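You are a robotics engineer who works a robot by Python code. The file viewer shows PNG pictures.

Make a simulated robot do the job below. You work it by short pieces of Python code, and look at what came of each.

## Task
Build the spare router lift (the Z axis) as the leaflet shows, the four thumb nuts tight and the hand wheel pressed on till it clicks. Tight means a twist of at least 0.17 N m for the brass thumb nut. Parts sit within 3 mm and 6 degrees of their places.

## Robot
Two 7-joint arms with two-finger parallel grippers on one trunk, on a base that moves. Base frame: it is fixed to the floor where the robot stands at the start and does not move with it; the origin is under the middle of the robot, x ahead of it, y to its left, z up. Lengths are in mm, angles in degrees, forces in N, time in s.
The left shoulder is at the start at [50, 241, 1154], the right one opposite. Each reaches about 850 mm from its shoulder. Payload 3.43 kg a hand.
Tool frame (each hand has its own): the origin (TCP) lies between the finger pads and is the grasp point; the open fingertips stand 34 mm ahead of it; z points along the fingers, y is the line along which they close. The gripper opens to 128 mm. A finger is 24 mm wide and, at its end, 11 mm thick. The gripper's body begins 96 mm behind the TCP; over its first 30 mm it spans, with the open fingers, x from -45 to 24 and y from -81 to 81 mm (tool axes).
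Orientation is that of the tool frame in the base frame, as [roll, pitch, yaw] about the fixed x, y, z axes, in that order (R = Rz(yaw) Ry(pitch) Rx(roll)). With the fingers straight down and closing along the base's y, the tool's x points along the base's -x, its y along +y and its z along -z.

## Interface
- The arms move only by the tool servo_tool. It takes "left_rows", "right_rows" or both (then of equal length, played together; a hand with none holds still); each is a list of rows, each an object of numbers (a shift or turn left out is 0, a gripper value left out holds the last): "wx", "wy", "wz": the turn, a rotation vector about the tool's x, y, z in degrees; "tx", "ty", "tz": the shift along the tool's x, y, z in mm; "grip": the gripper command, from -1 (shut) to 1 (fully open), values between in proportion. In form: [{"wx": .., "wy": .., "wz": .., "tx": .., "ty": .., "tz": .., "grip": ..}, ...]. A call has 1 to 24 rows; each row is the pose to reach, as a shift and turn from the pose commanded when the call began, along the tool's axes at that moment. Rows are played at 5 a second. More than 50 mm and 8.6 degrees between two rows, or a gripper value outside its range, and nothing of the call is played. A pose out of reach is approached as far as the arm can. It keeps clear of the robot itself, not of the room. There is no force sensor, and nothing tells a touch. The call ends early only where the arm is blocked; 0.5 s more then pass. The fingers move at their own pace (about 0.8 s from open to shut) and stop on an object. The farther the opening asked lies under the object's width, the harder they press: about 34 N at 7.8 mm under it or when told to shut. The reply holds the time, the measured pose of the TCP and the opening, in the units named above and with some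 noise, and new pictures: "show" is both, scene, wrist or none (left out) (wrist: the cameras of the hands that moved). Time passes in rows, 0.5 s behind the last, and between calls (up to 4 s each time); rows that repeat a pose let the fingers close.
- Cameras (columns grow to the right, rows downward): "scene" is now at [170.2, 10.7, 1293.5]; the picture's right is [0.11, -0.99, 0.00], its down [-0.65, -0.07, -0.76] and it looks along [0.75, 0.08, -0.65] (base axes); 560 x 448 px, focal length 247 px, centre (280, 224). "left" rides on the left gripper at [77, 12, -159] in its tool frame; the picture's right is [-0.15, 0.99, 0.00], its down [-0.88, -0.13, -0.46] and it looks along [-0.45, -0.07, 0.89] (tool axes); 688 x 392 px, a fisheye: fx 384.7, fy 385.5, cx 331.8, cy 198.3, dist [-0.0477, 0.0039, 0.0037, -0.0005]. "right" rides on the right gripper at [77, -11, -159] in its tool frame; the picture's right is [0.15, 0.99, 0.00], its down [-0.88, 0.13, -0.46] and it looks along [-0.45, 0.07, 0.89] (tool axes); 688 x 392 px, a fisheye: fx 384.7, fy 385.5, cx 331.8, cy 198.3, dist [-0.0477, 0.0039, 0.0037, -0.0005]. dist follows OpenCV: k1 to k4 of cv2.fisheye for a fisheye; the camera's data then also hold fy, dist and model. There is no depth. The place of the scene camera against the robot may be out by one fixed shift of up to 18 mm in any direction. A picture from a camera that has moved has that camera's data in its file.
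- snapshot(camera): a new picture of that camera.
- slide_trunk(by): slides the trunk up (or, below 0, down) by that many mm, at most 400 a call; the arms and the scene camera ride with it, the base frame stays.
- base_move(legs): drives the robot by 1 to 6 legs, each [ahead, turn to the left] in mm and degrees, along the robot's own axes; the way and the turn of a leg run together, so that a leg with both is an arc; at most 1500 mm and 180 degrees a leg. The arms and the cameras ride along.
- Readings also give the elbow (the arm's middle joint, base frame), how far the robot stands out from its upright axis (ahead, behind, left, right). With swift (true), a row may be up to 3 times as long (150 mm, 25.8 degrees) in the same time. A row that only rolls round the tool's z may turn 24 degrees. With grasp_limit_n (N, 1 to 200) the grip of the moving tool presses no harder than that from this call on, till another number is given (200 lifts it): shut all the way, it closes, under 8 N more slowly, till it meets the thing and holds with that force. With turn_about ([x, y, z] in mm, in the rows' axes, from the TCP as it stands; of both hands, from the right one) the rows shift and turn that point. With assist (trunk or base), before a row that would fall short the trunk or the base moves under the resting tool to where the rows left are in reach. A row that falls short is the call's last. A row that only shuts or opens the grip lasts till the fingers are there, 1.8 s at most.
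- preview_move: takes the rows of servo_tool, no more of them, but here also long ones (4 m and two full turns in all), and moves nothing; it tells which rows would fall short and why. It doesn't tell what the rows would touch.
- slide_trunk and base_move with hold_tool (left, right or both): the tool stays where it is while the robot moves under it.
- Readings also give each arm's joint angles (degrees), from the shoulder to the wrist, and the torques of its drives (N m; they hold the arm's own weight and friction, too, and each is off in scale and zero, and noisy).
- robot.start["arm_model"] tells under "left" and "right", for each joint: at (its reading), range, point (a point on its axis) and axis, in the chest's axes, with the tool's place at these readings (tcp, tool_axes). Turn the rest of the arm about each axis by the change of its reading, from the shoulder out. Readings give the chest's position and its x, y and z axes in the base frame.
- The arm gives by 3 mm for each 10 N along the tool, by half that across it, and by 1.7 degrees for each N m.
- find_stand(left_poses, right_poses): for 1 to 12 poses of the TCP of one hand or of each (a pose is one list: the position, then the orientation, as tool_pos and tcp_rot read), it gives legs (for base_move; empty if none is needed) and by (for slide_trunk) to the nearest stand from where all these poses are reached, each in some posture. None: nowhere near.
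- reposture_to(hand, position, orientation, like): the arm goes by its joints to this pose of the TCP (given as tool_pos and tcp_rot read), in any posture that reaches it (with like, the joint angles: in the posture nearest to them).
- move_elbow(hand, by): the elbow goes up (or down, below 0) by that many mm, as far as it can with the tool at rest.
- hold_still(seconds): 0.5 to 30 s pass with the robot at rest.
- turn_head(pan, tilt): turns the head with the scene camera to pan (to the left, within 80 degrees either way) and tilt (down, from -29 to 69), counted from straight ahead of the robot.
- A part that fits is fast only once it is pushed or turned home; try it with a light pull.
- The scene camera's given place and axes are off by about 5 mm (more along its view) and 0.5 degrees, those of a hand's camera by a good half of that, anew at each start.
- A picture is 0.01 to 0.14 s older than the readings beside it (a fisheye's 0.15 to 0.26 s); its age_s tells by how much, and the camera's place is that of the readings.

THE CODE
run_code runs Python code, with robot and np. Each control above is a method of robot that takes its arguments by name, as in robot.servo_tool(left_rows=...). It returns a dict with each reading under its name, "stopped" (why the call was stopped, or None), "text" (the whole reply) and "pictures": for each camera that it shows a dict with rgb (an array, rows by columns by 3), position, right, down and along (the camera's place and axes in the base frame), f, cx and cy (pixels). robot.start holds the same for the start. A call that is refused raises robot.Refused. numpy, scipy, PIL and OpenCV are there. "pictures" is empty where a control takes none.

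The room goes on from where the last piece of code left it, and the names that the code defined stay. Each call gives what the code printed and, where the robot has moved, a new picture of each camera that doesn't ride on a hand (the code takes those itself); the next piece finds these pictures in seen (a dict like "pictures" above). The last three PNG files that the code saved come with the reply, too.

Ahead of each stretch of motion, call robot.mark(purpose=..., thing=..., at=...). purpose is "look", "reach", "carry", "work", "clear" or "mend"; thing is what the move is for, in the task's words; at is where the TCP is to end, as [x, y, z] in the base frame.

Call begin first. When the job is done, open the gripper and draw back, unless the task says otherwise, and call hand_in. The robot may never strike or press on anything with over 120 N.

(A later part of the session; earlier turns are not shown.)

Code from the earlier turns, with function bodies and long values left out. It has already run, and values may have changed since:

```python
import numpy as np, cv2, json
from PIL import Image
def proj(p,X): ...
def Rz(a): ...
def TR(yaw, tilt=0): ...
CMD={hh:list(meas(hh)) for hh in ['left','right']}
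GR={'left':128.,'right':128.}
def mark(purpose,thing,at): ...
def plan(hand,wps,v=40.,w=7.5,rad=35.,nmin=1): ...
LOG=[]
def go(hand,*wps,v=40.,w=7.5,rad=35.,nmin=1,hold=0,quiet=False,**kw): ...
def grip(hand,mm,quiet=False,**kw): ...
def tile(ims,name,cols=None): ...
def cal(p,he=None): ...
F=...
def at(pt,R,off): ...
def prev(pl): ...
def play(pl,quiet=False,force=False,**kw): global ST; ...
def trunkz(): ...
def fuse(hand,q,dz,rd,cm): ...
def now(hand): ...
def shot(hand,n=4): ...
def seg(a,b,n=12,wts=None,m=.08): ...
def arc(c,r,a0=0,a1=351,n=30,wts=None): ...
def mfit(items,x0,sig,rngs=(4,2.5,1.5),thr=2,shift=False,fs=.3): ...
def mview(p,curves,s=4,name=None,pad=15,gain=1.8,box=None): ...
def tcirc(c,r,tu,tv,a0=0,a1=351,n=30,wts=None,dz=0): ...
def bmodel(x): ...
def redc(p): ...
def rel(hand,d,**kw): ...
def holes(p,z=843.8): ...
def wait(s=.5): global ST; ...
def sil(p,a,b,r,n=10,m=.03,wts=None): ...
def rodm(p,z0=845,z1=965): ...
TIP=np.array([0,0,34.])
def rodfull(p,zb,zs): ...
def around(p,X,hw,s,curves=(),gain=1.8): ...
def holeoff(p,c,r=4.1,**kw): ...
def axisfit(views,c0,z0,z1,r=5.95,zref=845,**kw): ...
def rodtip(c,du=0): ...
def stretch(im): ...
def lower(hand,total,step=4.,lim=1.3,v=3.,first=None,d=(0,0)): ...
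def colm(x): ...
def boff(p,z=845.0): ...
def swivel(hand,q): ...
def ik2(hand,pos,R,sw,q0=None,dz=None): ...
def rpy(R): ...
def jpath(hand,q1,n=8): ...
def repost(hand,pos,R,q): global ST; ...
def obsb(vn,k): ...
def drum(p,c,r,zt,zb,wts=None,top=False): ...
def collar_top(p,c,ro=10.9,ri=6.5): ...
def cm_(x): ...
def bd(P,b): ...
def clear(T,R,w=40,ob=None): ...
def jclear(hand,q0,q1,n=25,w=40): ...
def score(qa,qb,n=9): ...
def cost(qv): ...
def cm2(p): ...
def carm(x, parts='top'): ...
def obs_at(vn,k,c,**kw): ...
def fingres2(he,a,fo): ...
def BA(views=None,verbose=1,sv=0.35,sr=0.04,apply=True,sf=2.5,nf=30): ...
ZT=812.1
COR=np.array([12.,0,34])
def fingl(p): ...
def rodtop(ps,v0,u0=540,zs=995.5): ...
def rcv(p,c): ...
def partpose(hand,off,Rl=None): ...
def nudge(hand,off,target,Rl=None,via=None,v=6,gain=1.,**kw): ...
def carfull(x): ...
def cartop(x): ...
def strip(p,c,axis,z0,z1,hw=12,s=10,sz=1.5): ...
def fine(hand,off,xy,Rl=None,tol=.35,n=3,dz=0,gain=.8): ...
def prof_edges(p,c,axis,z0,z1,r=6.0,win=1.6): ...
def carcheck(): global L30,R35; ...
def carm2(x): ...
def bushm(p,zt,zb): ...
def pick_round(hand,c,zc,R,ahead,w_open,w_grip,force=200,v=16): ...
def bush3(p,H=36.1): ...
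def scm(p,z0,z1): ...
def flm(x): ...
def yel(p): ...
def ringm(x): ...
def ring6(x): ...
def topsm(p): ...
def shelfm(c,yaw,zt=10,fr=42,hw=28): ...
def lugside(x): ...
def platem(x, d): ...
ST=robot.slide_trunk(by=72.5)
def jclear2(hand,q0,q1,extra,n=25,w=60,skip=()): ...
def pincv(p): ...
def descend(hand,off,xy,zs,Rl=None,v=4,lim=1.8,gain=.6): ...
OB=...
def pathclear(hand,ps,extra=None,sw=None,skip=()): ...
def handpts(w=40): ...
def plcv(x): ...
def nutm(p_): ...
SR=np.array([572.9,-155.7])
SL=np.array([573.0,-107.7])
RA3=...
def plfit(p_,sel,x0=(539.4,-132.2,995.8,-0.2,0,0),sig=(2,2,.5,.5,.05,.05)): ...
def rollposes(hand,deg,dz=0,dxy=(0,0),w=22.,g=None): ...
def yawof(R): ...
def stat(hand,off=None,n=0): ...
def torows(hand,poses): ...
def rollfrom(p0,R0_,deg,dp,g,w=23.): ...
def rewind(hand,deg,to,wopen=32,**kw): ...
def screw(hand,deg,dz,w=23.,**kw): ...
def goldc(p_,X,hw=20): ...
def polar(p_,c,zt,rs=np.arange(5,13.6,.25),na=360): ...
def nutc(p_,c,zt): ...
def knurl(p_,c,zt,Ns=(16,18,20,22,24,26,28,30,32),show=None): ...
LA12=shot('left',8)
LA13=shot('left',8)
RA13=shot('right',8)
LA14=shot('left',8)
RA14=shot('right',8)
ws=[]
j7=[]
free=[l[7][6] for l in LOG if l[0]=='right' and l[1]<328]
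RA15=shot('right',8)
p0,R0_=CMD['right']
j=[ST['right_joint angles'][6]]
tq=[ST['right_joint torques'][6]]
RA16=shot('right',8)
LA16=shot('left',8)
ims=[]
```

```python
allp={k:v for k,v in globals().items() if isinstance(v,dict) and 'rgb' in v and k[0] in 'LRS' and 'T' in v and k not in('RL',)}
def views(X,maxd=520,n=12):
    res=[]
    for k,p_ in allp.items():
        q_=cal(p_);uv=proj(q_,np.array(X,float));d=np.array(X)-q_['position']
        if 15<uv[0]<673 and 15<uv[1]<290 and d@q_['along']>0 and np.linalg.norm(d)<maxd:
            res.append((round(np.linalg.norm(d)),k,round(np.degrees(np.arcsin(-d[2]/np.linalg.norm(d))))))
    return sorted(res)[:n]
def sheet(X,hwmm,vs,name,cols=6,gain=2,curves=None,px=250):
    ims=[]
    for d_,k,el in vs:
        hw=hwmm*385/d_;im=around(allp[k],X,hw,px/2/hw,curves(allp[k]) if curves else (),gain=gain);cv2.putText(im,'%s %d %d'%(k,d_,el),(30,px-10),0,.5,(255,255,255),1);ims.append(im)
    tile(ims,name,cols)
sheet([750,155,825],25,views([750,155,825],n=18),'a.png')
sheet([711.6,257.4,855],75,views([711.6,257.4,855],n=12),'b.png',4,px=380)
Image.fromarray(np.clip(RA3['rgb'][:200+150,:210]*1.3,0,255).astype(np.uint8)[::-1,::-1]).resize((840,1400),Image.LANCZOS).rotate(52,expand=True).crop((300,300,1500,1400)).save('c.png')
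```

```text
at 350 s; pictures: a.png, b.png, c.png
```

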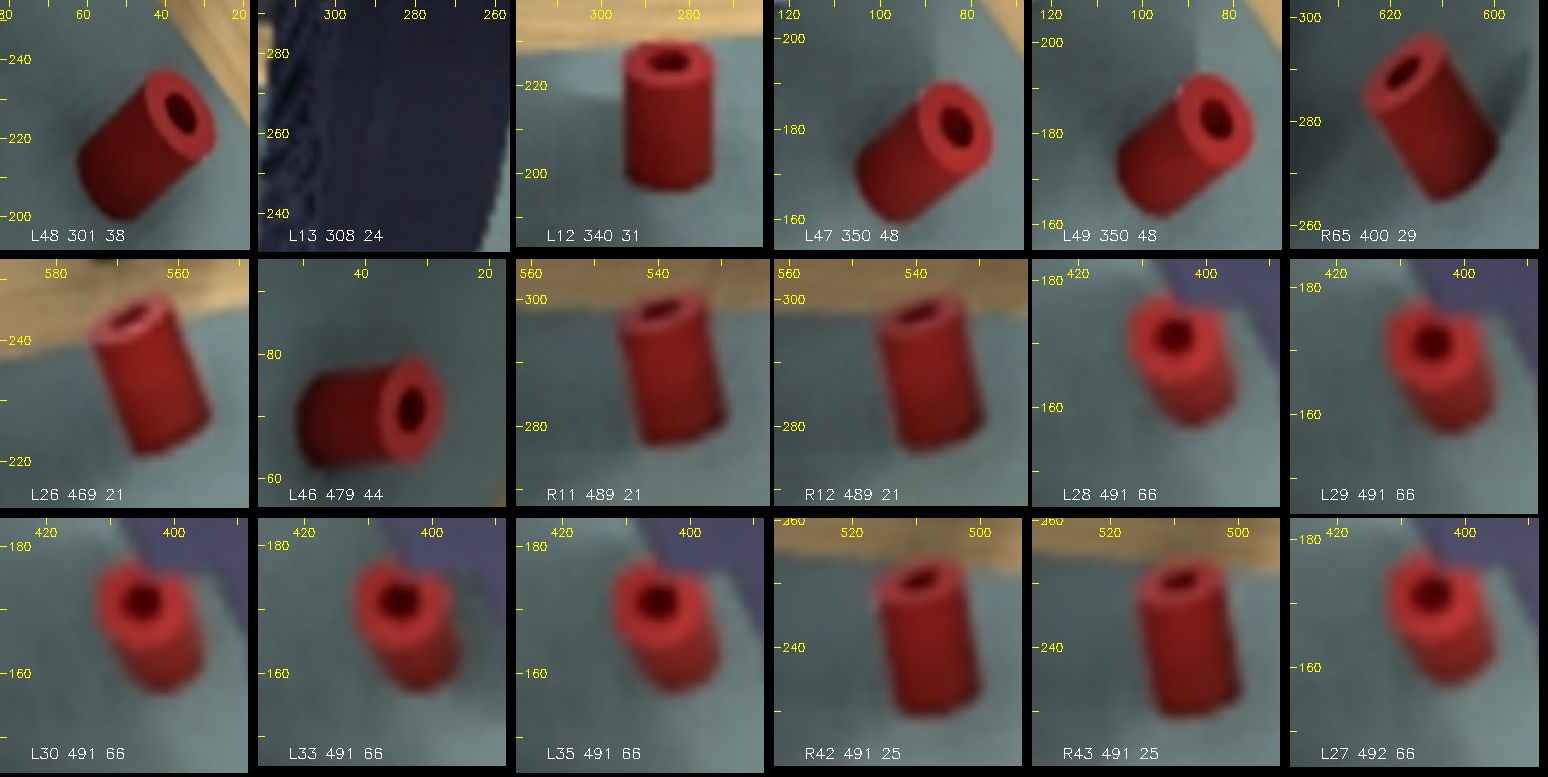

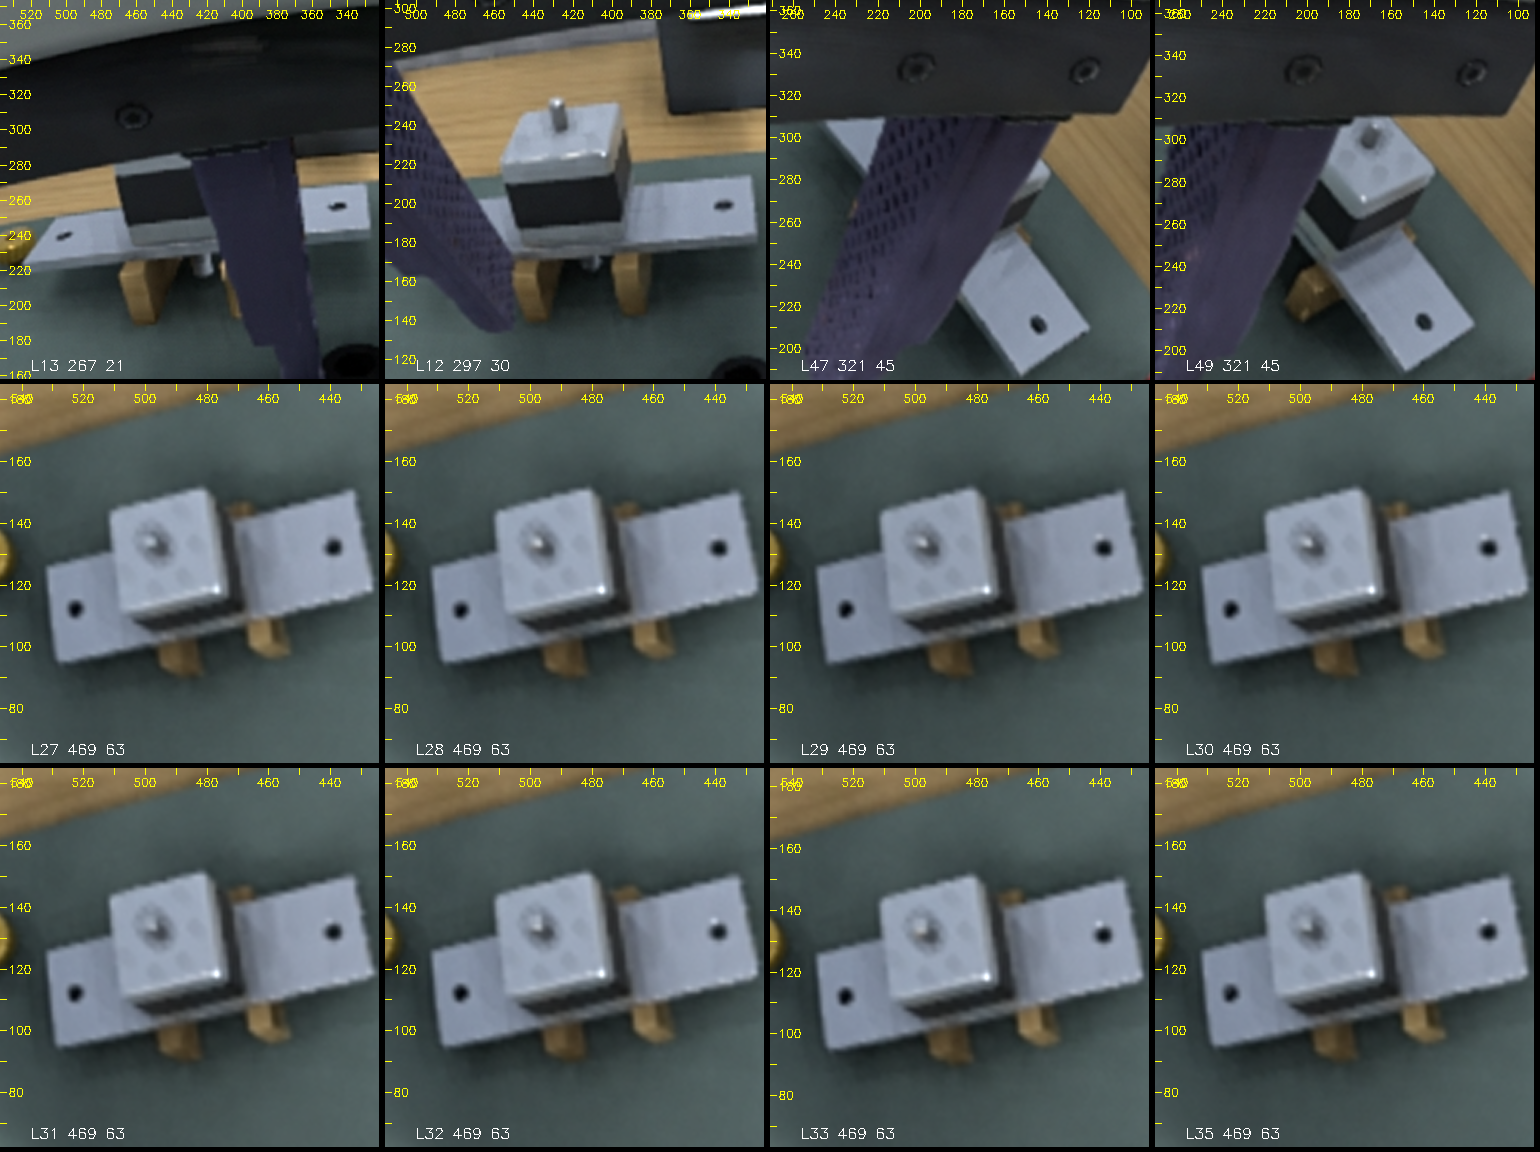

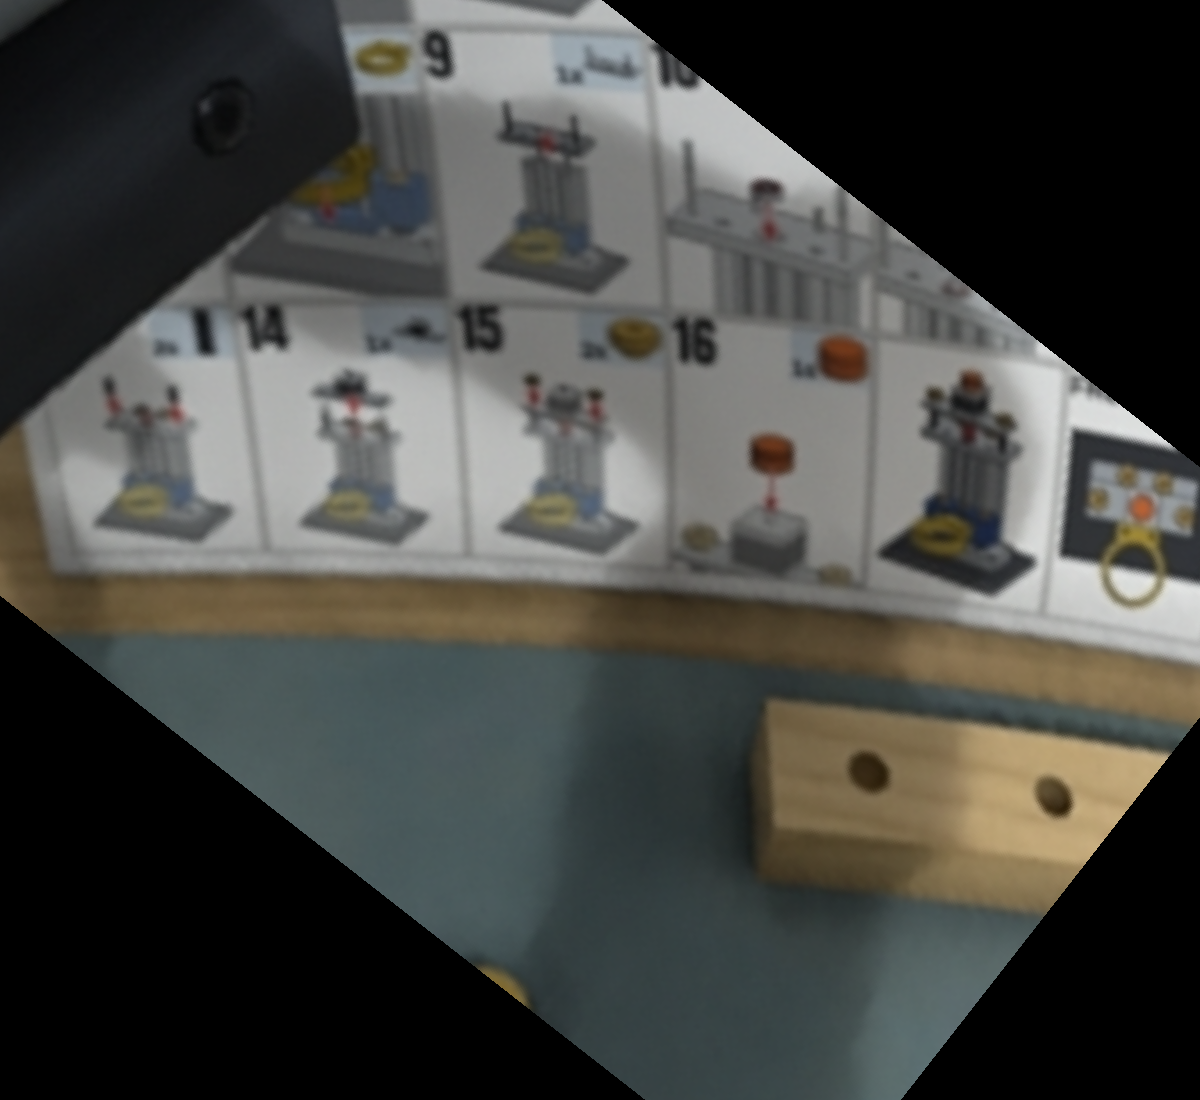

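```python
def tubem(p_,hole=True):
    return lambda x: drum(p_,x[:2],x[3],x[2],ZT)+([arc([x[0],x[1],x[2]],x[4],0,340,14)] if hole else [])
ks=['L48','L12','L47','R65','L26','L46','R11','L28','R42']
x,sd,r=mfit([(allp[k],tubem(allp[k])) for k in ks],[749,155,837,9,4],[3,3,3,1,1],shift=.5,rngs=(5,3,2,1.5));print('coupler',x,sd,r);F['cpl']=x
ims=[around(allp[k],[x[0],x[1],825],24,5,tubem(allp[k])(x),gain=2) for k in ks];tile(ims,'a.png',5)
print(views([718,22,830],n=20));print(views([678,-479,830],maxd=600,n=20));print(views([675,-42,825],n=24))
sheet([718,22,830],30,views([718,22,830],n=12)+views([718,22,830],n=0),'b.png')
sheet([675,-42,822],30,views([675,-42,822],n=18),'c.png')
```

```text
coupler [749.6  149.8  838.43   6.47   6.52] [0.3  0.29 0.19 0.09 0.1 ] 0.36
[(219, 'L41', 66), (252, 'L40', 70), (266, 'R66', 38), (286, 'R65', 42), (324, 'L13', 22), (349, 'L47', 47), (350, 'L49', 46), (352, 'L12', 29), (386, 'RA2', 26), (387, 'L26', 24), (387, 'R10', 24), (388, 'R9', 25), (393, 'R8', 26), (394, 'R11', 26), (394, 'R12', 26), (399, 'RA1', 30), (407, 'R36', 25), (407, 'R42', 30), (407, 'R43', 30), (421, 'L18', 18)]
[(184, 'R45', 48), (205, 'R44', 53), (254, 'R31', 29), (276, 'R30_', 37), (291, 'R39', 28), (303, 'RA2', 35), (308, 'R38', 33), (317, 'RA1', 38), (369, 'R50', 84), (405, 'R6', 18), (405, 'R7', 18), (425, 'R5', 24), (461, 'R21', 61), (461, 'R22', 61), (461, 'R23', 61), (461, 'R24', 61), (461, 'R25_', 61), (462, 'R26', 61), (462, 'R27_', 61), (462, 'R28', 61)]
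[(219, 'R66', 51), (242, 'R65', 55), (257, 'L40', 70), (322, 'RA2', 33), (331, 'R10', 30), (332, 'R9', 30), (335, 'L13', 22), (337, 'RA1', 37), (338, 'R8', 31), (339, 'L26', 29), (340, 'R11', 31), (340, 'R12', 31), (352, 'R36', 30), (359, 'R43', 36), (360, 'R42', 36), (362, 'L12', 29), (362, 'L18', 22), (380, 'R48', 34), (393, 'R17', 56), (402, 'L25', 42), (405, 'RA6', 69), (408, 'R16', 58), (410, 'R20', 53), (414, 'R15', 59)]
at 350 s; pictures: a.png, b.png, c.png
```

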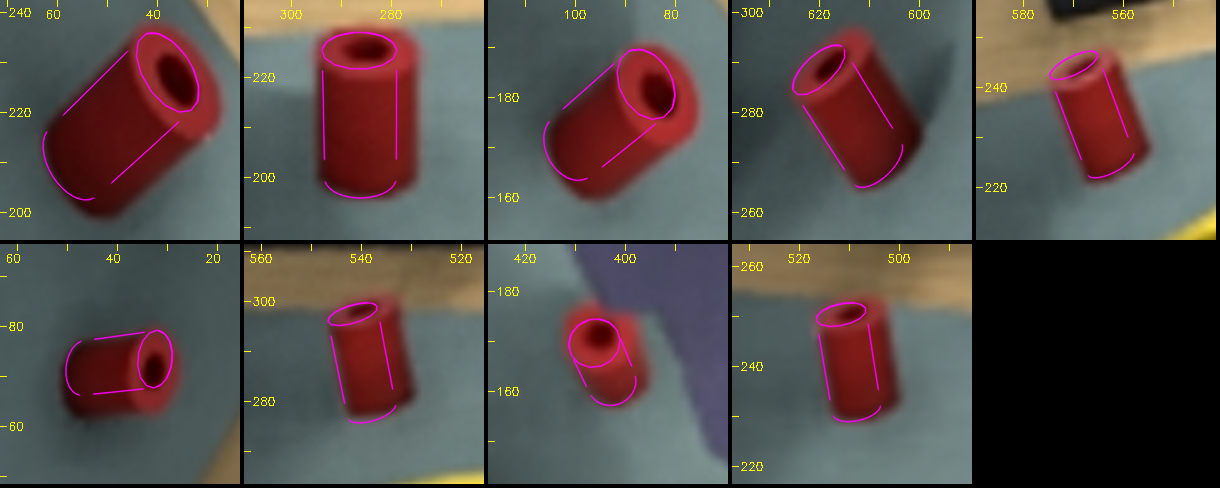

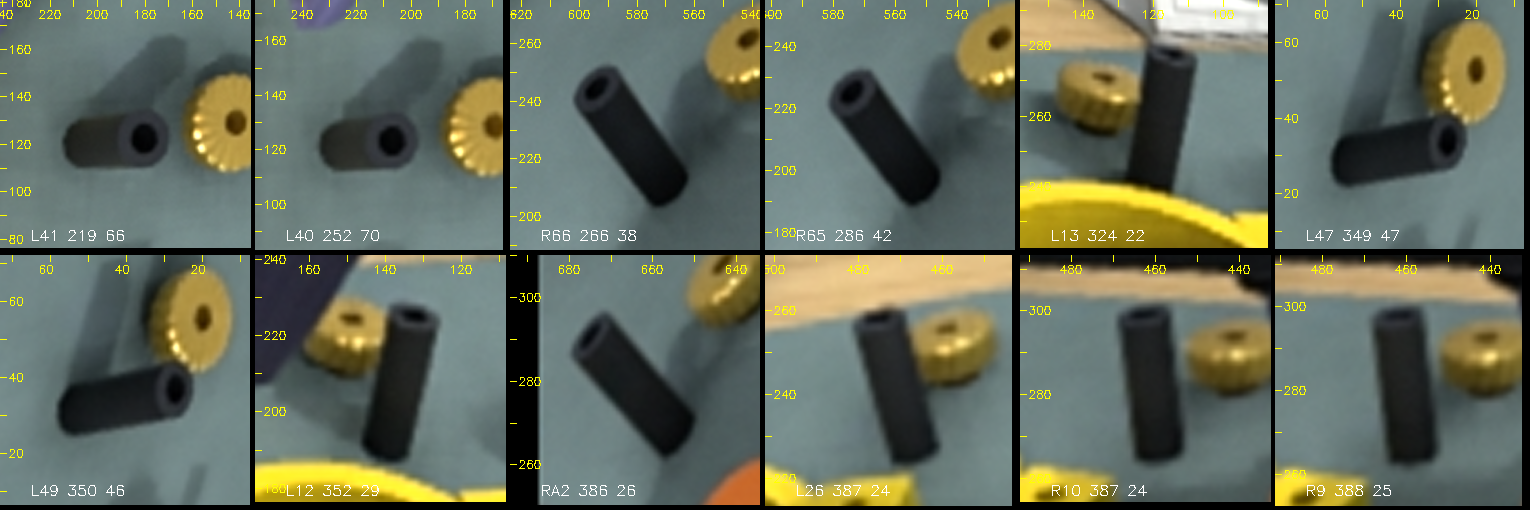

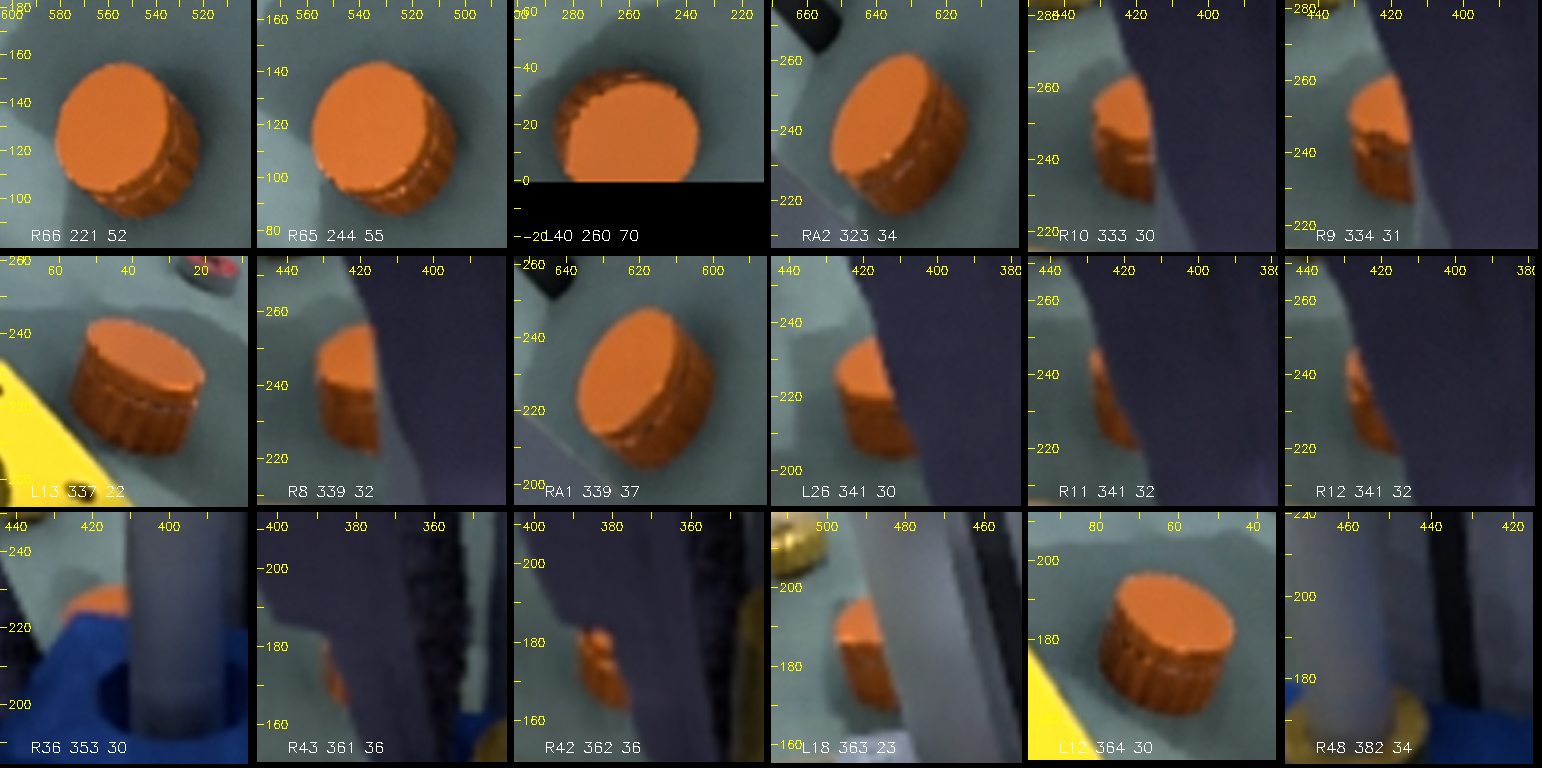

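```python
ims=[]
for nm,ks,x0,hole in (('cpl',['L48','L12','L47','R65','L26','L46','R11','R42'],[751,148,838,9,4],1),
   ('spL',['L41','L40','R66','R65','L47','L12','RA2','R10'],[717.5,21.5,848,5.5,3.2],1),
   ('spR',['R45','R44','R31','R30_','R39','RA2','R38','RA1'],[678,-479,848,5.5,3.2],1),
   ('whl',['R66','R65','RA2','L13','RA1','L12','RA3','RA4'],[676,-42,831,16,3],0)):
    x=x0
    for it in range(2): x,sd,r=mfit([(allp[k],tubem(allp[k],hole)) for k in ks],x,[3,3,3,.5,.5],shift=.5,rngs=(3,2,1.5))
    print(nm,x,sd,r);F[nm]=x
    for k in ks:
        d_=np.linalg.norm(cal(allp[k])['position']-x[:3]);hw=27*385/d_
        ims.append(around(allp[k],[x[0],x[1],(x[2]+ZT)/2],hw,95/hw,tubem(allp[k],hole)(x),gain=2))
tile(ims,'a.png',8)
```

```text
cpl [751.98 148.2  837.22   9.08   4.02] [0.23 0.23 0.12 0.05 0.08] 0.14
spL [714.24  18.14 848.2    6.2    3.18] [0.19 0.2  0.12 0.04 0.05] 0.14
spR [ 680.73 -480.46  848.2     6.24    3.12] [0.21 0.2  0.09 0.04 0.05] 0.11
whl [671.99 -44.95 829.49  15.47   3.  ] [0.2  0.24 0.17 0.07 0.62] 0.13
at 350 s; pictures: a.png
```

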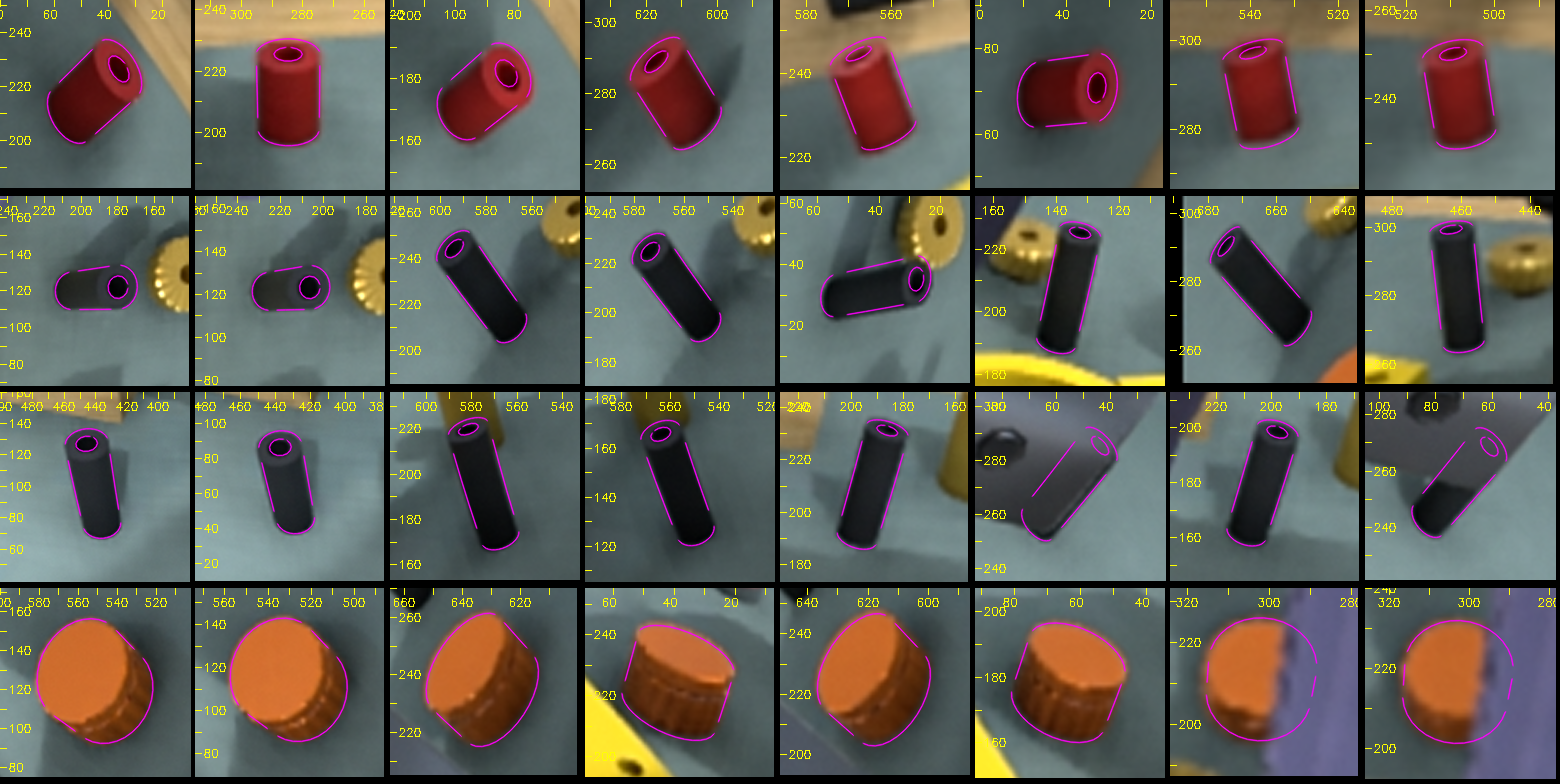

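```python
OB['nutR']=([560,-168,1008],[585,-143,1023])
c=F['n2f'];R180=TR(-180,0);p0,R0_=CMD['right']
T2=at([c[0],c[1],814.6],R180,TIP)
grip_row=[(p0,R0_,34)]
GR['right']=34
wr=[(p0+[0,0,24],R180,36),([680,-200,1066],R180,40),(T2+[0,0,70],R180,40),(T2+[0,0,22],R180,40)]
pr=plan('right',wr,v=42,rad=25);GR['right']=0
print(len(pr));m1=pathclear('right',pr[2:])
c=F['cpl'];RC=TR(0,8);TC=at([c[0]-9,c[1],820],RC,COR)
wl=[([700,130,1075],TR(-3,5),36),(TC+[-4,0,90],RC,38),(TC+[0,0,38],RC,38)]
pl_=plan('left',wl,v=36,rad=40);print(len(pl_));m2=pathclear('left',pl_)
print(prev({'right':grip_row+pr,'left':[(CMD['left'][0],CMD['left'][1],GR['left'])]+pl_}))
print([round(np.linalg.norm(a[0]-b[0])) for a,b in zip(pr,pl_+[pl_[-1]]*10)],swivel('left',ST['left_joint angles']))
```

```text
11
{'frame': 34, 'frame/arm': 37, 'st': 31, 'nutR': 24, 'nutR/arm': 43} elbow v max -393 q end [95, 14, -125, 67, -71, 62, 46]
11
{'motor': 1} elbow v max 311 q end [78, 29, -87, 59, -102, 75, -149]
every row is in reach
[272, 278, 298, 319, 335, 345, 353, 362, 367, 368, 368] -2.6168200727789364
at 350 s; pictures: scene
```

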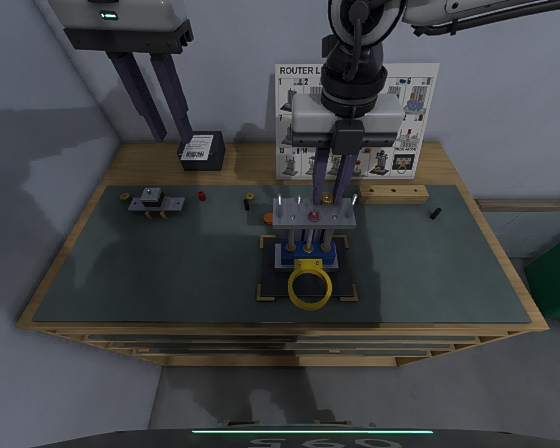

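```python
OB['motor']=([689,235,810],[734,280,897]);OB['mplate']=([689,186,810],[734,329,842])
m2=pathclear('left',pl_)
if m2>8:
    mark('clear','first thumb nut',p0+[0,0,24])
    grip('right',34,quiet=True)
    mark('reach','second thumb nut',T2)
    play({'right':pr,'left':pl_});wait()
    RA17=shot('right');LA17=shot('left')
    c=F['n2f'];x,sd,r=mfit([(RA17,lambda x:[arc([x[0],x[1],826.],x[2],0,350,36),arc([x[0],x[1],826.],x[3],0,340,18)])],[c[0],c[1],12.2,3.1],[2,2,.3,.2]);print('n2',x,sd,r)
    xc,sd,r=mfit([(LA17,tubem(LA17))],F['cpl'],[2,2,.05,.1,.1]);print('cpl',xc,sd,r)
    tile([around(RA17,[x[0],x[1],823],70,5,[arc([x[0],x[1],826.],x[2]),arc([x[0],x[1],826.],x[3])],gain=2),around(LA17,xc[:3],70,5,tubem(LA17)(xc),gain=2)],'a.png');print(ST['stands out'])
```

```text
{'motor': 43, 'mplate': 20} elbow v max 311 q end [78, 29, -87, 59, -102, 75, -149]
right t352.9 pos [ 677.44 -212.87  871.15] err [-0.2  -0.86  0.55] rot [0.03 0.02 0.09] w 39.1 q [94, 15, -124, 67, -72, 62, 46] elb [482, -395, 1242]
left t352.9 pos [748.44 148.25 893.38] err [-1.69  0.06  0.04] rot [ 0.06 -0.09 -0.13] w 37.7 q [80, 29, -92, 60, -98, 73, -148] elb [453, 285, 1179]
n2 [ 677.47 -212.35   11.7     3.1 ] [0.08 0.07 0.07 0.09] 0.23
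cpl [752.01 148.83 837.22   9.27   4.12] [0.08 0.07 0.06 0.06 0.1 ] 0.09
[653.0, 280.0, 436.0, 380.0]
at 353 s; pictures: scene, a.png
```

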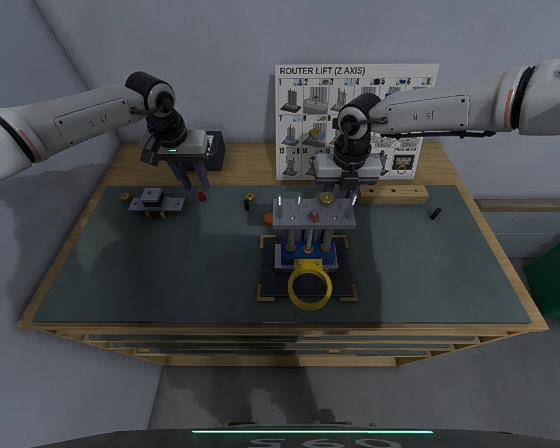

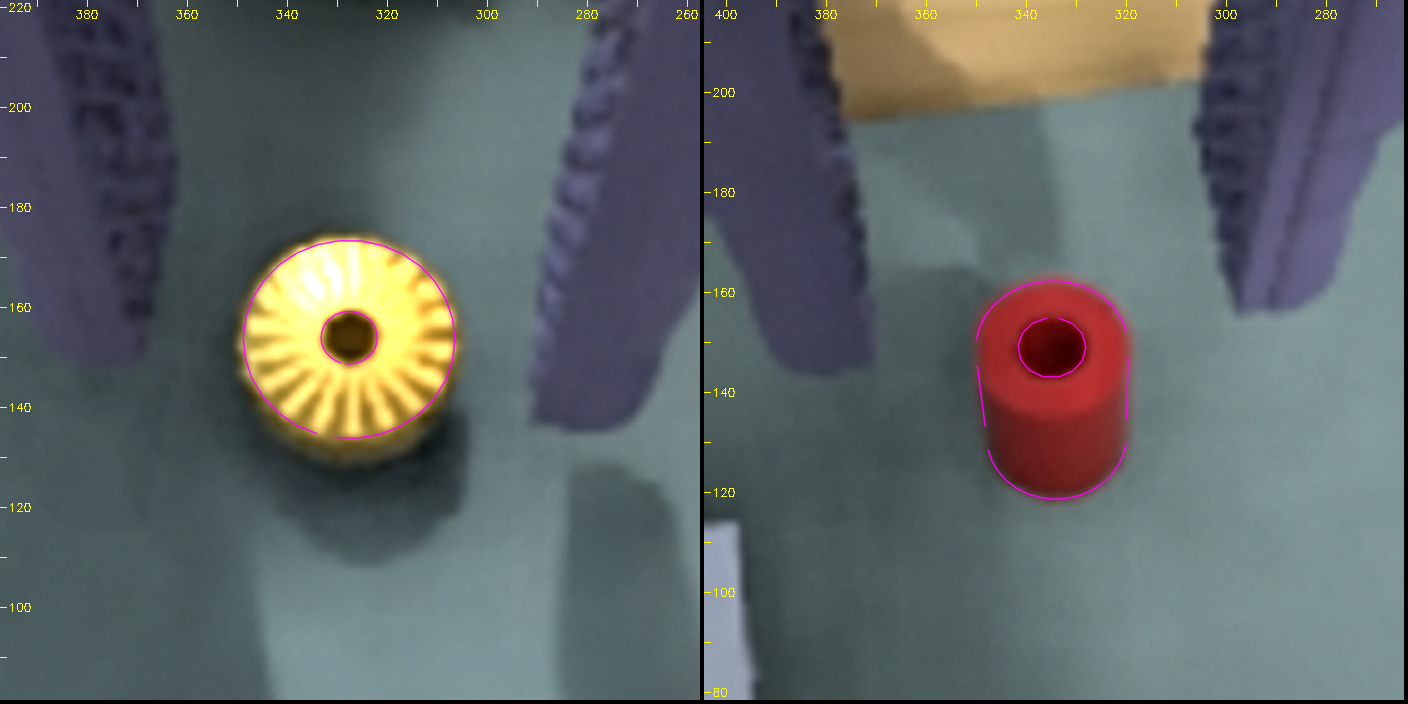

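```python
er=now('right')[0]-CMD['right'][0];el=now('left')[0]-CMD['left'][0]
T2=at([677.5,-212.3,814.6],R180,TIP)-er*[1,.7,1]
TC=at([752.0-9.5,148.8,819],RC,COR)-el*[.8,1,1]
pr=plan('right',[(T2+[0,0,12],R180,36),(T2,R180,34)],v=14,rad=4,nmin=5)
pl_=plan('left',[(TC+[0,0,18],RC,34),(TC,RC,30)],v=14,rad=4)
play({'right':pr,'left':pl_})
play({'right':[(T2,R180,0)],'left':[(TC,RC,0)]},grasp_limit_n=15);wait()
RA18=shot('right');LA18=shot('left')
T,R=now('right')
x,sd,r=mfit([(RA18,lambda x:[arc([x[0],x[1],826.],x[2],0,350,36),arc([x[0],x[1],826.],x[3],0,340,18)])],[677.5,-212.3,12.2,3.1],[2,2,.3,.2]);print(x,sd,r)
NB=R.T@(np.array([x[0],x[1],ZT])-T);print('nut bottom in tool',NB)
cm=lambda x:[arc([x[0],x[1],837.2],9.2,-60,60,10),arc([x[0],x[1],837.2],9.2,120,240,10),arc([x[0],x[1],837.2],4.1,0,340,18),arc([x[0],x[1],ZT],9.2,120,240,10)]
xc,sd,r=mfit([(LA18,cm)],[752,148.6],[2,2]);print('cpl',xc,sd,r)
T,R=now('left');CPB=R.T@(np.array([xc[0],xc[1],ZT])-T);CPR=R.T;print('coupler bottom in tool',CPB)
tile([around(RA18,[x[0],x[1],823],70,5,[arc([x[0],x[1],826.],x[2]),arc([x[0],x[1],826.],x[3])],gain=1.5),around(LA18,[*xc,830],70,5,cm(xc),gain=2)],'a.png')
```

```text
right t355.2 pos [ 677.87 -212.24  848.26] err [-0.34 -0.12  0.06] rot [ 0.1  -0.01  0.13] w 34.2 q [92, 14, -124, 65, -73, 61, 46] elb [480, -389, 1225]
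left t355.2 pos [750.83 148.54 854.14] err [-0.21  0.42 -0.03] rot [ 0.03 -0.08 -0.13] w 30.4 q [77, 27, -93, 55, -99, 69, -150] elb [451, 272, 1159]
right t356.6 pos [ 678.06 -212.89  848.29] err [-0.15 -0.77  0.1 ] rot [ 0.1  -0.01  0.04] w 23.5 q [92, 14, -124, 65, -73, 61, 46] elb [480, -389, 1225]
left t356.6 pos [750.51 148.7  854.22] err [-0.54  0.58  0.05] rot [ 0.06 -0.1  -0.17] w 18.0 q [77, 27, -93, 55, -99, 69, -150] elb [451, 272, 1159]
[ 677.04 -213.19   11.71    3.19] [0.07 0.07 0.07 0.07] 0.17
nut bottom in tool [-1.03  0.37 36.19]
cpl [751.84 149.21] [0.09 0.1 ] 0.22
coupler bottom in tool [ 4.6   0.47 41.89]
at 357 s; pictures: scene, a.png
```

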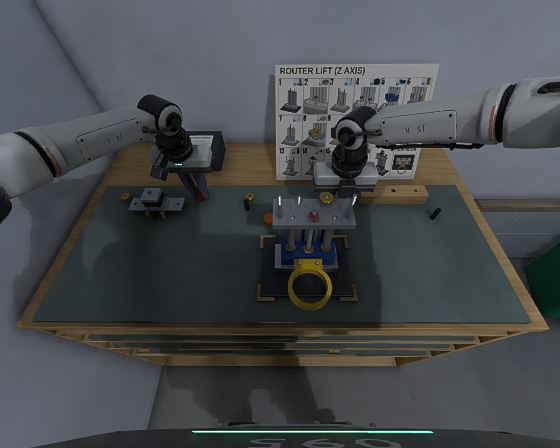

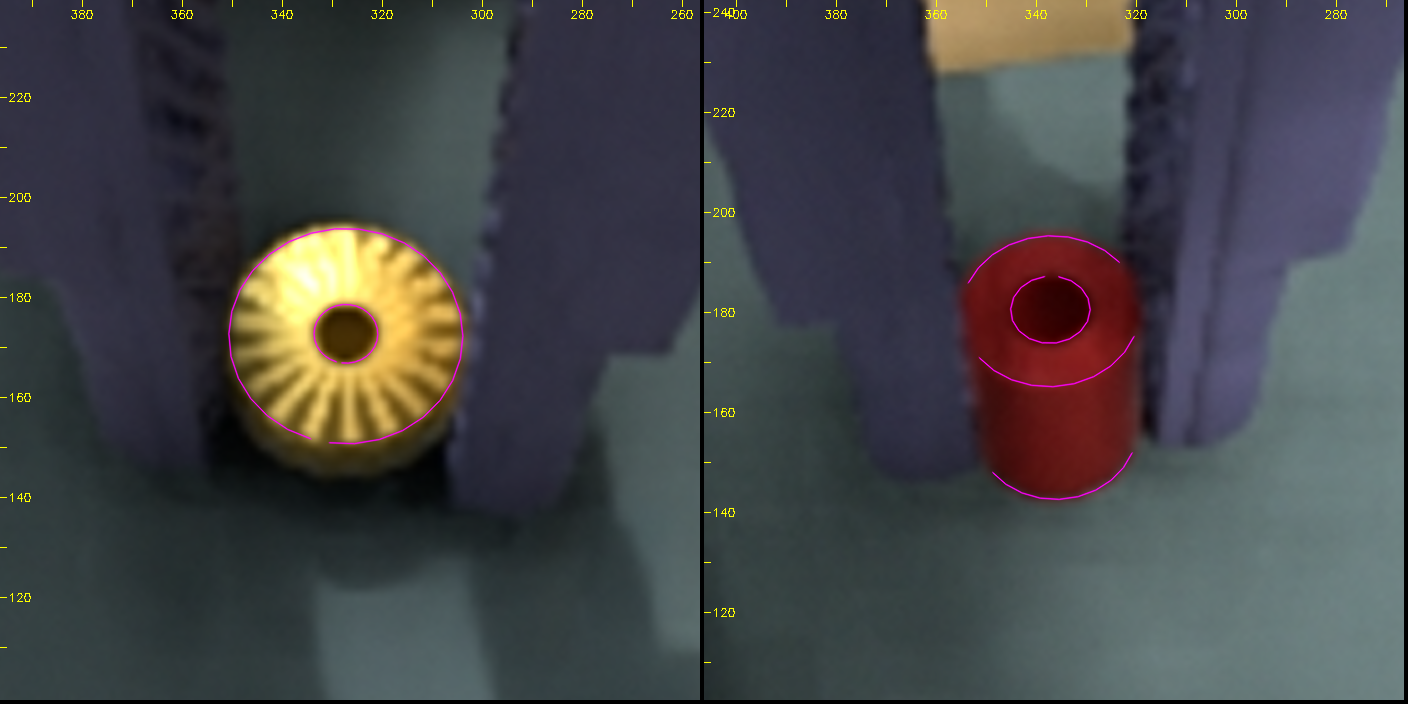

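```python
R48=TR(50,0);p0=CMD['right'][0]
tg=at([SL[0],SL[1],1028.5],R48,NB)
wps=[(p0+[0,0,90],R180,0),([664,-194,1050],TR(-125,0),0),([612,-136,1088],TR(-30,0),0),(tg+[0,0,20],R48,0),(tg,R48,0)]
ps=plan('right',wps,v=42,w=21,rad=30);print(len(ps),[round(r['wz']) for r in torows('right',ps)]);m=pathclear('right',[(a,b,23) for a,b,c_ in ps],skip=('st',))
if m>8:
    mark('carry','second thumb nut',at([SL[0],SL[1],1012],R48,NB))
    play({'right':ps});wait()
    RA19=shot('right')
    T,R=now('right');nb=T+R@NB;print(nb)
    x,sd,r,cv_=plfit(RA19,(0,1,5,8,10));print(x,sd,r)
    x2=nutc(RA19,nb,nb[2]+13.9);print('nut',x2)
    xr=nutc(RA19,SR,1021.8);print('first nut',xr)
    mview(RA19,cv_+[arc([*x2[:2],nb[2]+13.9],12.2),arc([*xr[:2],1021.8],12.2)],3,'a.png',gain=1.5)
```

```text
16 [0, 0, 0, -16, -36, -55, -76, -97, -117, -138, -158, -179, -199, -220, -230, -230]
{'frame': 22, 'frame/arm': 36, 'lsL': 19, 'nutR': 13, 'nutR/arm': 43} elbow v max -376 q end [118, 12, -112, 90, -62, 76, -161]
Traceback (most recent call last):
  File "code169", line 7, in <module>
    play({'right':ps});wait()
    ~~~~^^^^^^^^^^^^^^
  File "code19", line 23, in play
    ST=robot.servo_tool(**a,**kw)
Refused: row 4 steps farther than a row can; nothing moved
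at 357 s; pictures: scene
```

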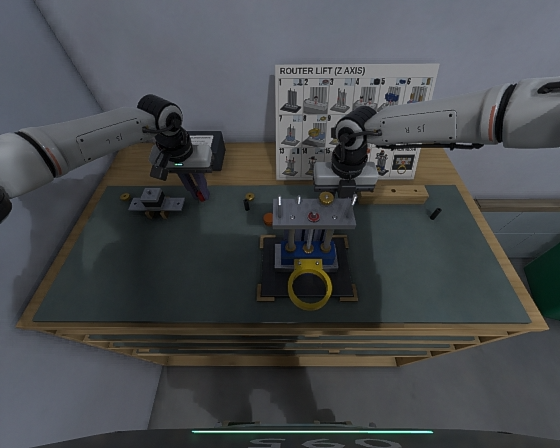

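```python
wps=[(p0+[0,0,95],R180,0),([668,-197,1060],TR(-125,0),0),([614,-138,1100],TR(-30,0),0),(tg+[0,0,26],R48,0)]
ps=plan('right',wps,v=40,w=19,rad=30);print(len(ps));m=pathclear('right',[(a,b,23) for a,b,c_ in ps],skip=('st',))
if m>15:
    play({'right':ps},swift=True)
    e=now('right')[0]-CMD['right'][0]
    go('right',(tg-e*[.5,.5,0],R48,0),v=14);wait()
    RA19=shot('right')
    T,R=now('right');nb=T+R@NB;print(nb)
    x,sd,r,cv_=plfit(RA19,(0,1,5,8,10));print(x,sd,r)
    x2=nutc(RA19,nb,nb[2]+13.9);print('nut',x2)
    xr=nutc(RA19,SR,1021.8);print('first nut',xr)
    mview(RA19,cv_+[arc([*x2[:2],nb[2]+13.9],12.2),arc([*xr[:2],1021.8],12.2)],3,'a.png',gain=1.5)
```

```text
17
{'frame/arm': 36, 'lsL': 22, 'nutR': 35, 'nutR/arm': 43} elbow v max -376 q end [120, 12, -111, 88, -60, 79, -162]
right t361.0 pos [ 572.49 -110.52 1090.67] err [-0.13 -1.8  -0.02] rot [-0.06  0.14  0.18] w 23.5 q [106, 15, -92, 88, -75, 92, -157] elb [465, -391, 1310]
right t362.2 pos [ 571.3  -108.24 1064.53] err [-1.38 -0.42 -0.16] rot [-0.07  0.17  0.03] w 23.5 q [104, 15, -94, 90, -77, 90, -156] elb [473, -392, 1297]
[ 571.6  -107.28 1028.38]
[ 539.01 -131.68  997.08    0.03    0.      0.  ] [0.1  0.13 0.55 0.13 0.06 0.06] 0.49
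nut [ 571.45 -107.57   12.12    3.19]
first nut [ 572.45 -155.62   12.15    2.87]
at 363 s; pictures: scene, a.png
```

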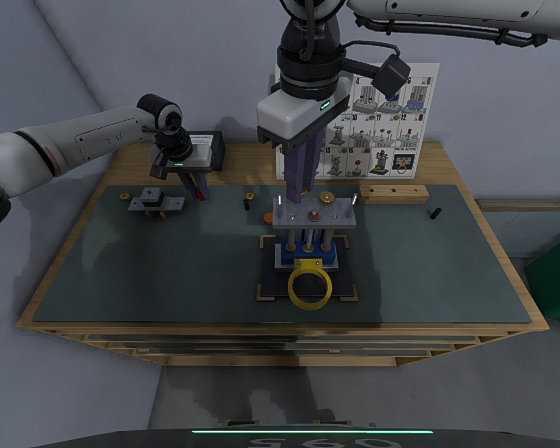

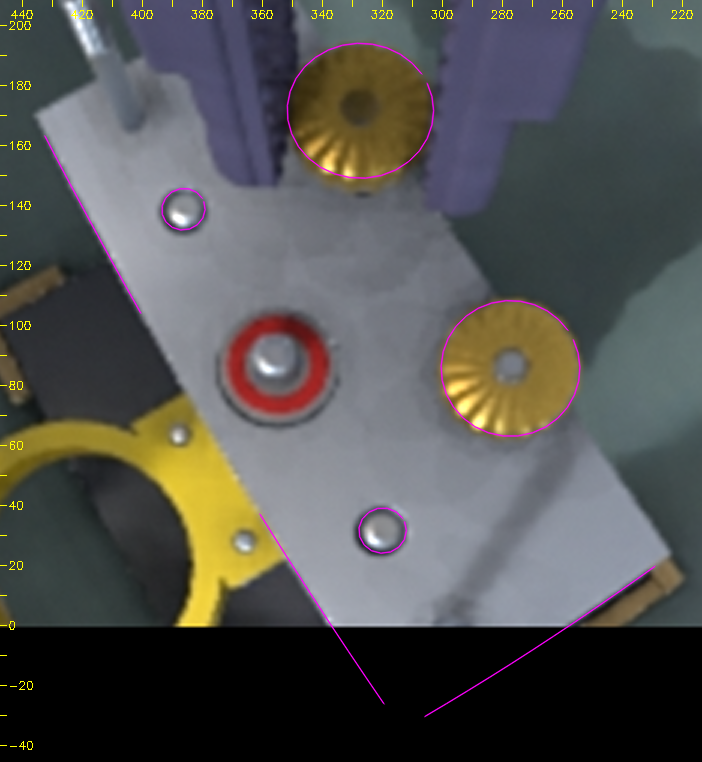

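```python
ok=descend('right',NB,(572.5,-107.5),[1022.8,1017.5],lim=1.5,gain=.6);print(ok)
if ok:
    T,R=now('right');nb=T+R@NB
    go('right',(CMD['right'][0]+[0,0,1010.3-nb[2]],),v=4,quiet=True)
    wait();stat('right');print(partpose('right',NB))
RA20=shot('right');T,R=now('right');nb=T+R@NB
cv_=[arc(nb+[0,0,13.9],12.2),arc(nb+[0,0,13.9],3.1)]
tile([around(RA20,nb+[0,0,10],60,6,cv_,gain=2)],'a.png')
```

```text
to 1022.8 part [ 573.17 -107.36 1023.94] rot None err [-0.38 -0.51  1.02]
to 1017.5 part [ 572.66 -107.69 1016.68] rot None err [-0.45 -0.83  0.21]
True
t365.8 T [ 573.03 -108.62 1048.09] err [ 0.21 -0.79  1.81] rot [-0.06  0.03 -0.03] j7 -155.5 w 23.5 tq7 [-0.08] tq [11.74 -1.56  4.21 -0.51  0.27  0.05 -0.08]
(array([ 573.4 , -107.63, 1011.9 ]), None)
at 366 s; pictures: scene, a.png
```

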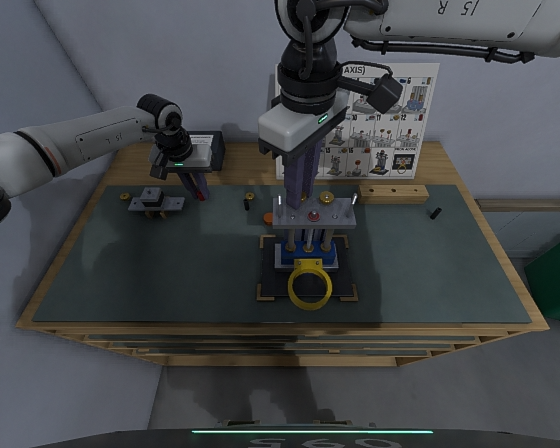

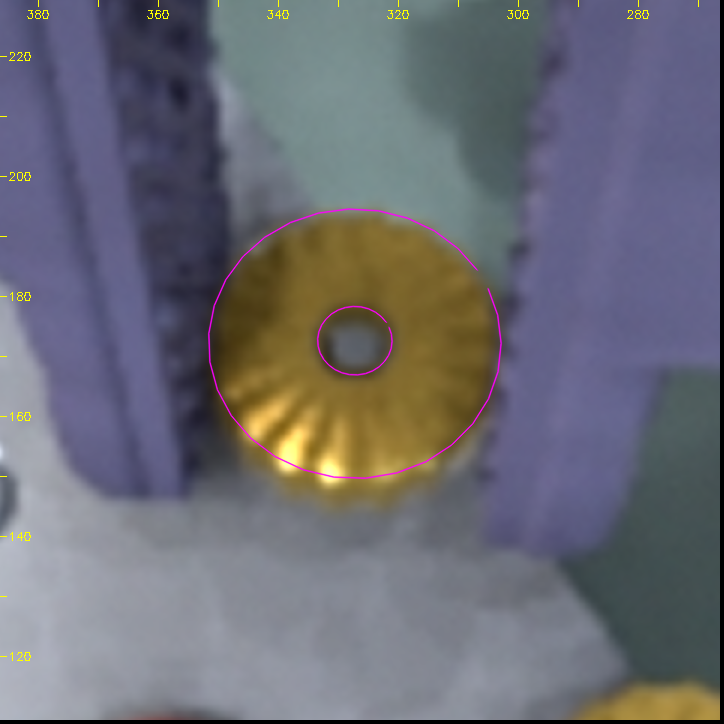

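```python
mark('work','second thumb nut',[SL[0],SL[1],1045.5])
p0,R0_=CMD['right']
play({'right':rollfrom(p0,R0_,314,[0,0.4,-0.6],0)},quiet=True);stat('right')
RB=[]
for k in range(3):
    rewind('right',310,[572.8,-107.2,1046.3]);stat('right')
    screw('right',310,-0.8);stat('right');wait();RB.append(shot('right'))
tile([around(p_,[*SL,1022],50,5,gain=2) for p_ in RB],'a.png')
```

```text
t369.5 T [ 573.35 -107.82 1046.22] err [ 0.53 -0.39  0.53] rot [ 0.2  -0.12 -0.32] j7 146.5 w 21.9 tq7 [-0.06] tq [11.1   0.41  2.43 -1.53  0.13  0.49 -0.06]
t374.8 T [ 572.73 -108.01 1045.85] err [-0.07 -0.81 -0.45] rot [-0.29 -0.12  0.39] j7 -151.7 w 22.0 tq7 [-0.1] tq [12.38 -1.91  5.01 -0.96  0.19  0.02 -0.1 ]
t378.4 T [ 572.82 -108.7  1045.22] err [ 0.02 -1.5  -0.28] rot [ 0.09 -0.34 -0.18] j7 147.6 w 21.9 tq7 [-0.03] tq [11.92 -0.19  3.5  -2.09  0.68  0.41 -0.03]
t383.8 T [ 572.66 -108.67 1046.92] err [-0.14 -1.47  0.62] rot [0.1  0.09 0.02] j7 -151.6 w 22.9 tq7 [-0.05] tq [13.01 -1.72  5.44 -0.58  0.24 -0.22 -0.05]
t387.2 T [ 572.59 -108.04 1045.51] err [-0.21 -0.84  0.01] rot [-0.07 -0.14 -0.09] j7 147.6 w 22.2 tq7 [0.01] tq [11.23 -0.96  3.15 -0.96  0.66  0.15  0.01]
t393.1 T [ 572.6  -108.22 1045.72] err [-0.2  -1.02 -0.58] rot [-0.21 -0.05  0.22] j7 -151.5 w 23.2 tq7 [0.03] tq [13.13 -2.25  5.26 -0.14  0.56 -0.16  0.03]
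t396.5 T [ 572.79 -107.38 1045.1 ] err [-0.01 -0.18 -0.4 ] rot [ 0.25 -0.3  -0.1 ] j7 148.0 w 22.3 tq7 [0.] tq [11.56 -0.75  3.62 -1.57  0.75  0.32  0.  ]
at 397 s; pictures: scene, a.png
```

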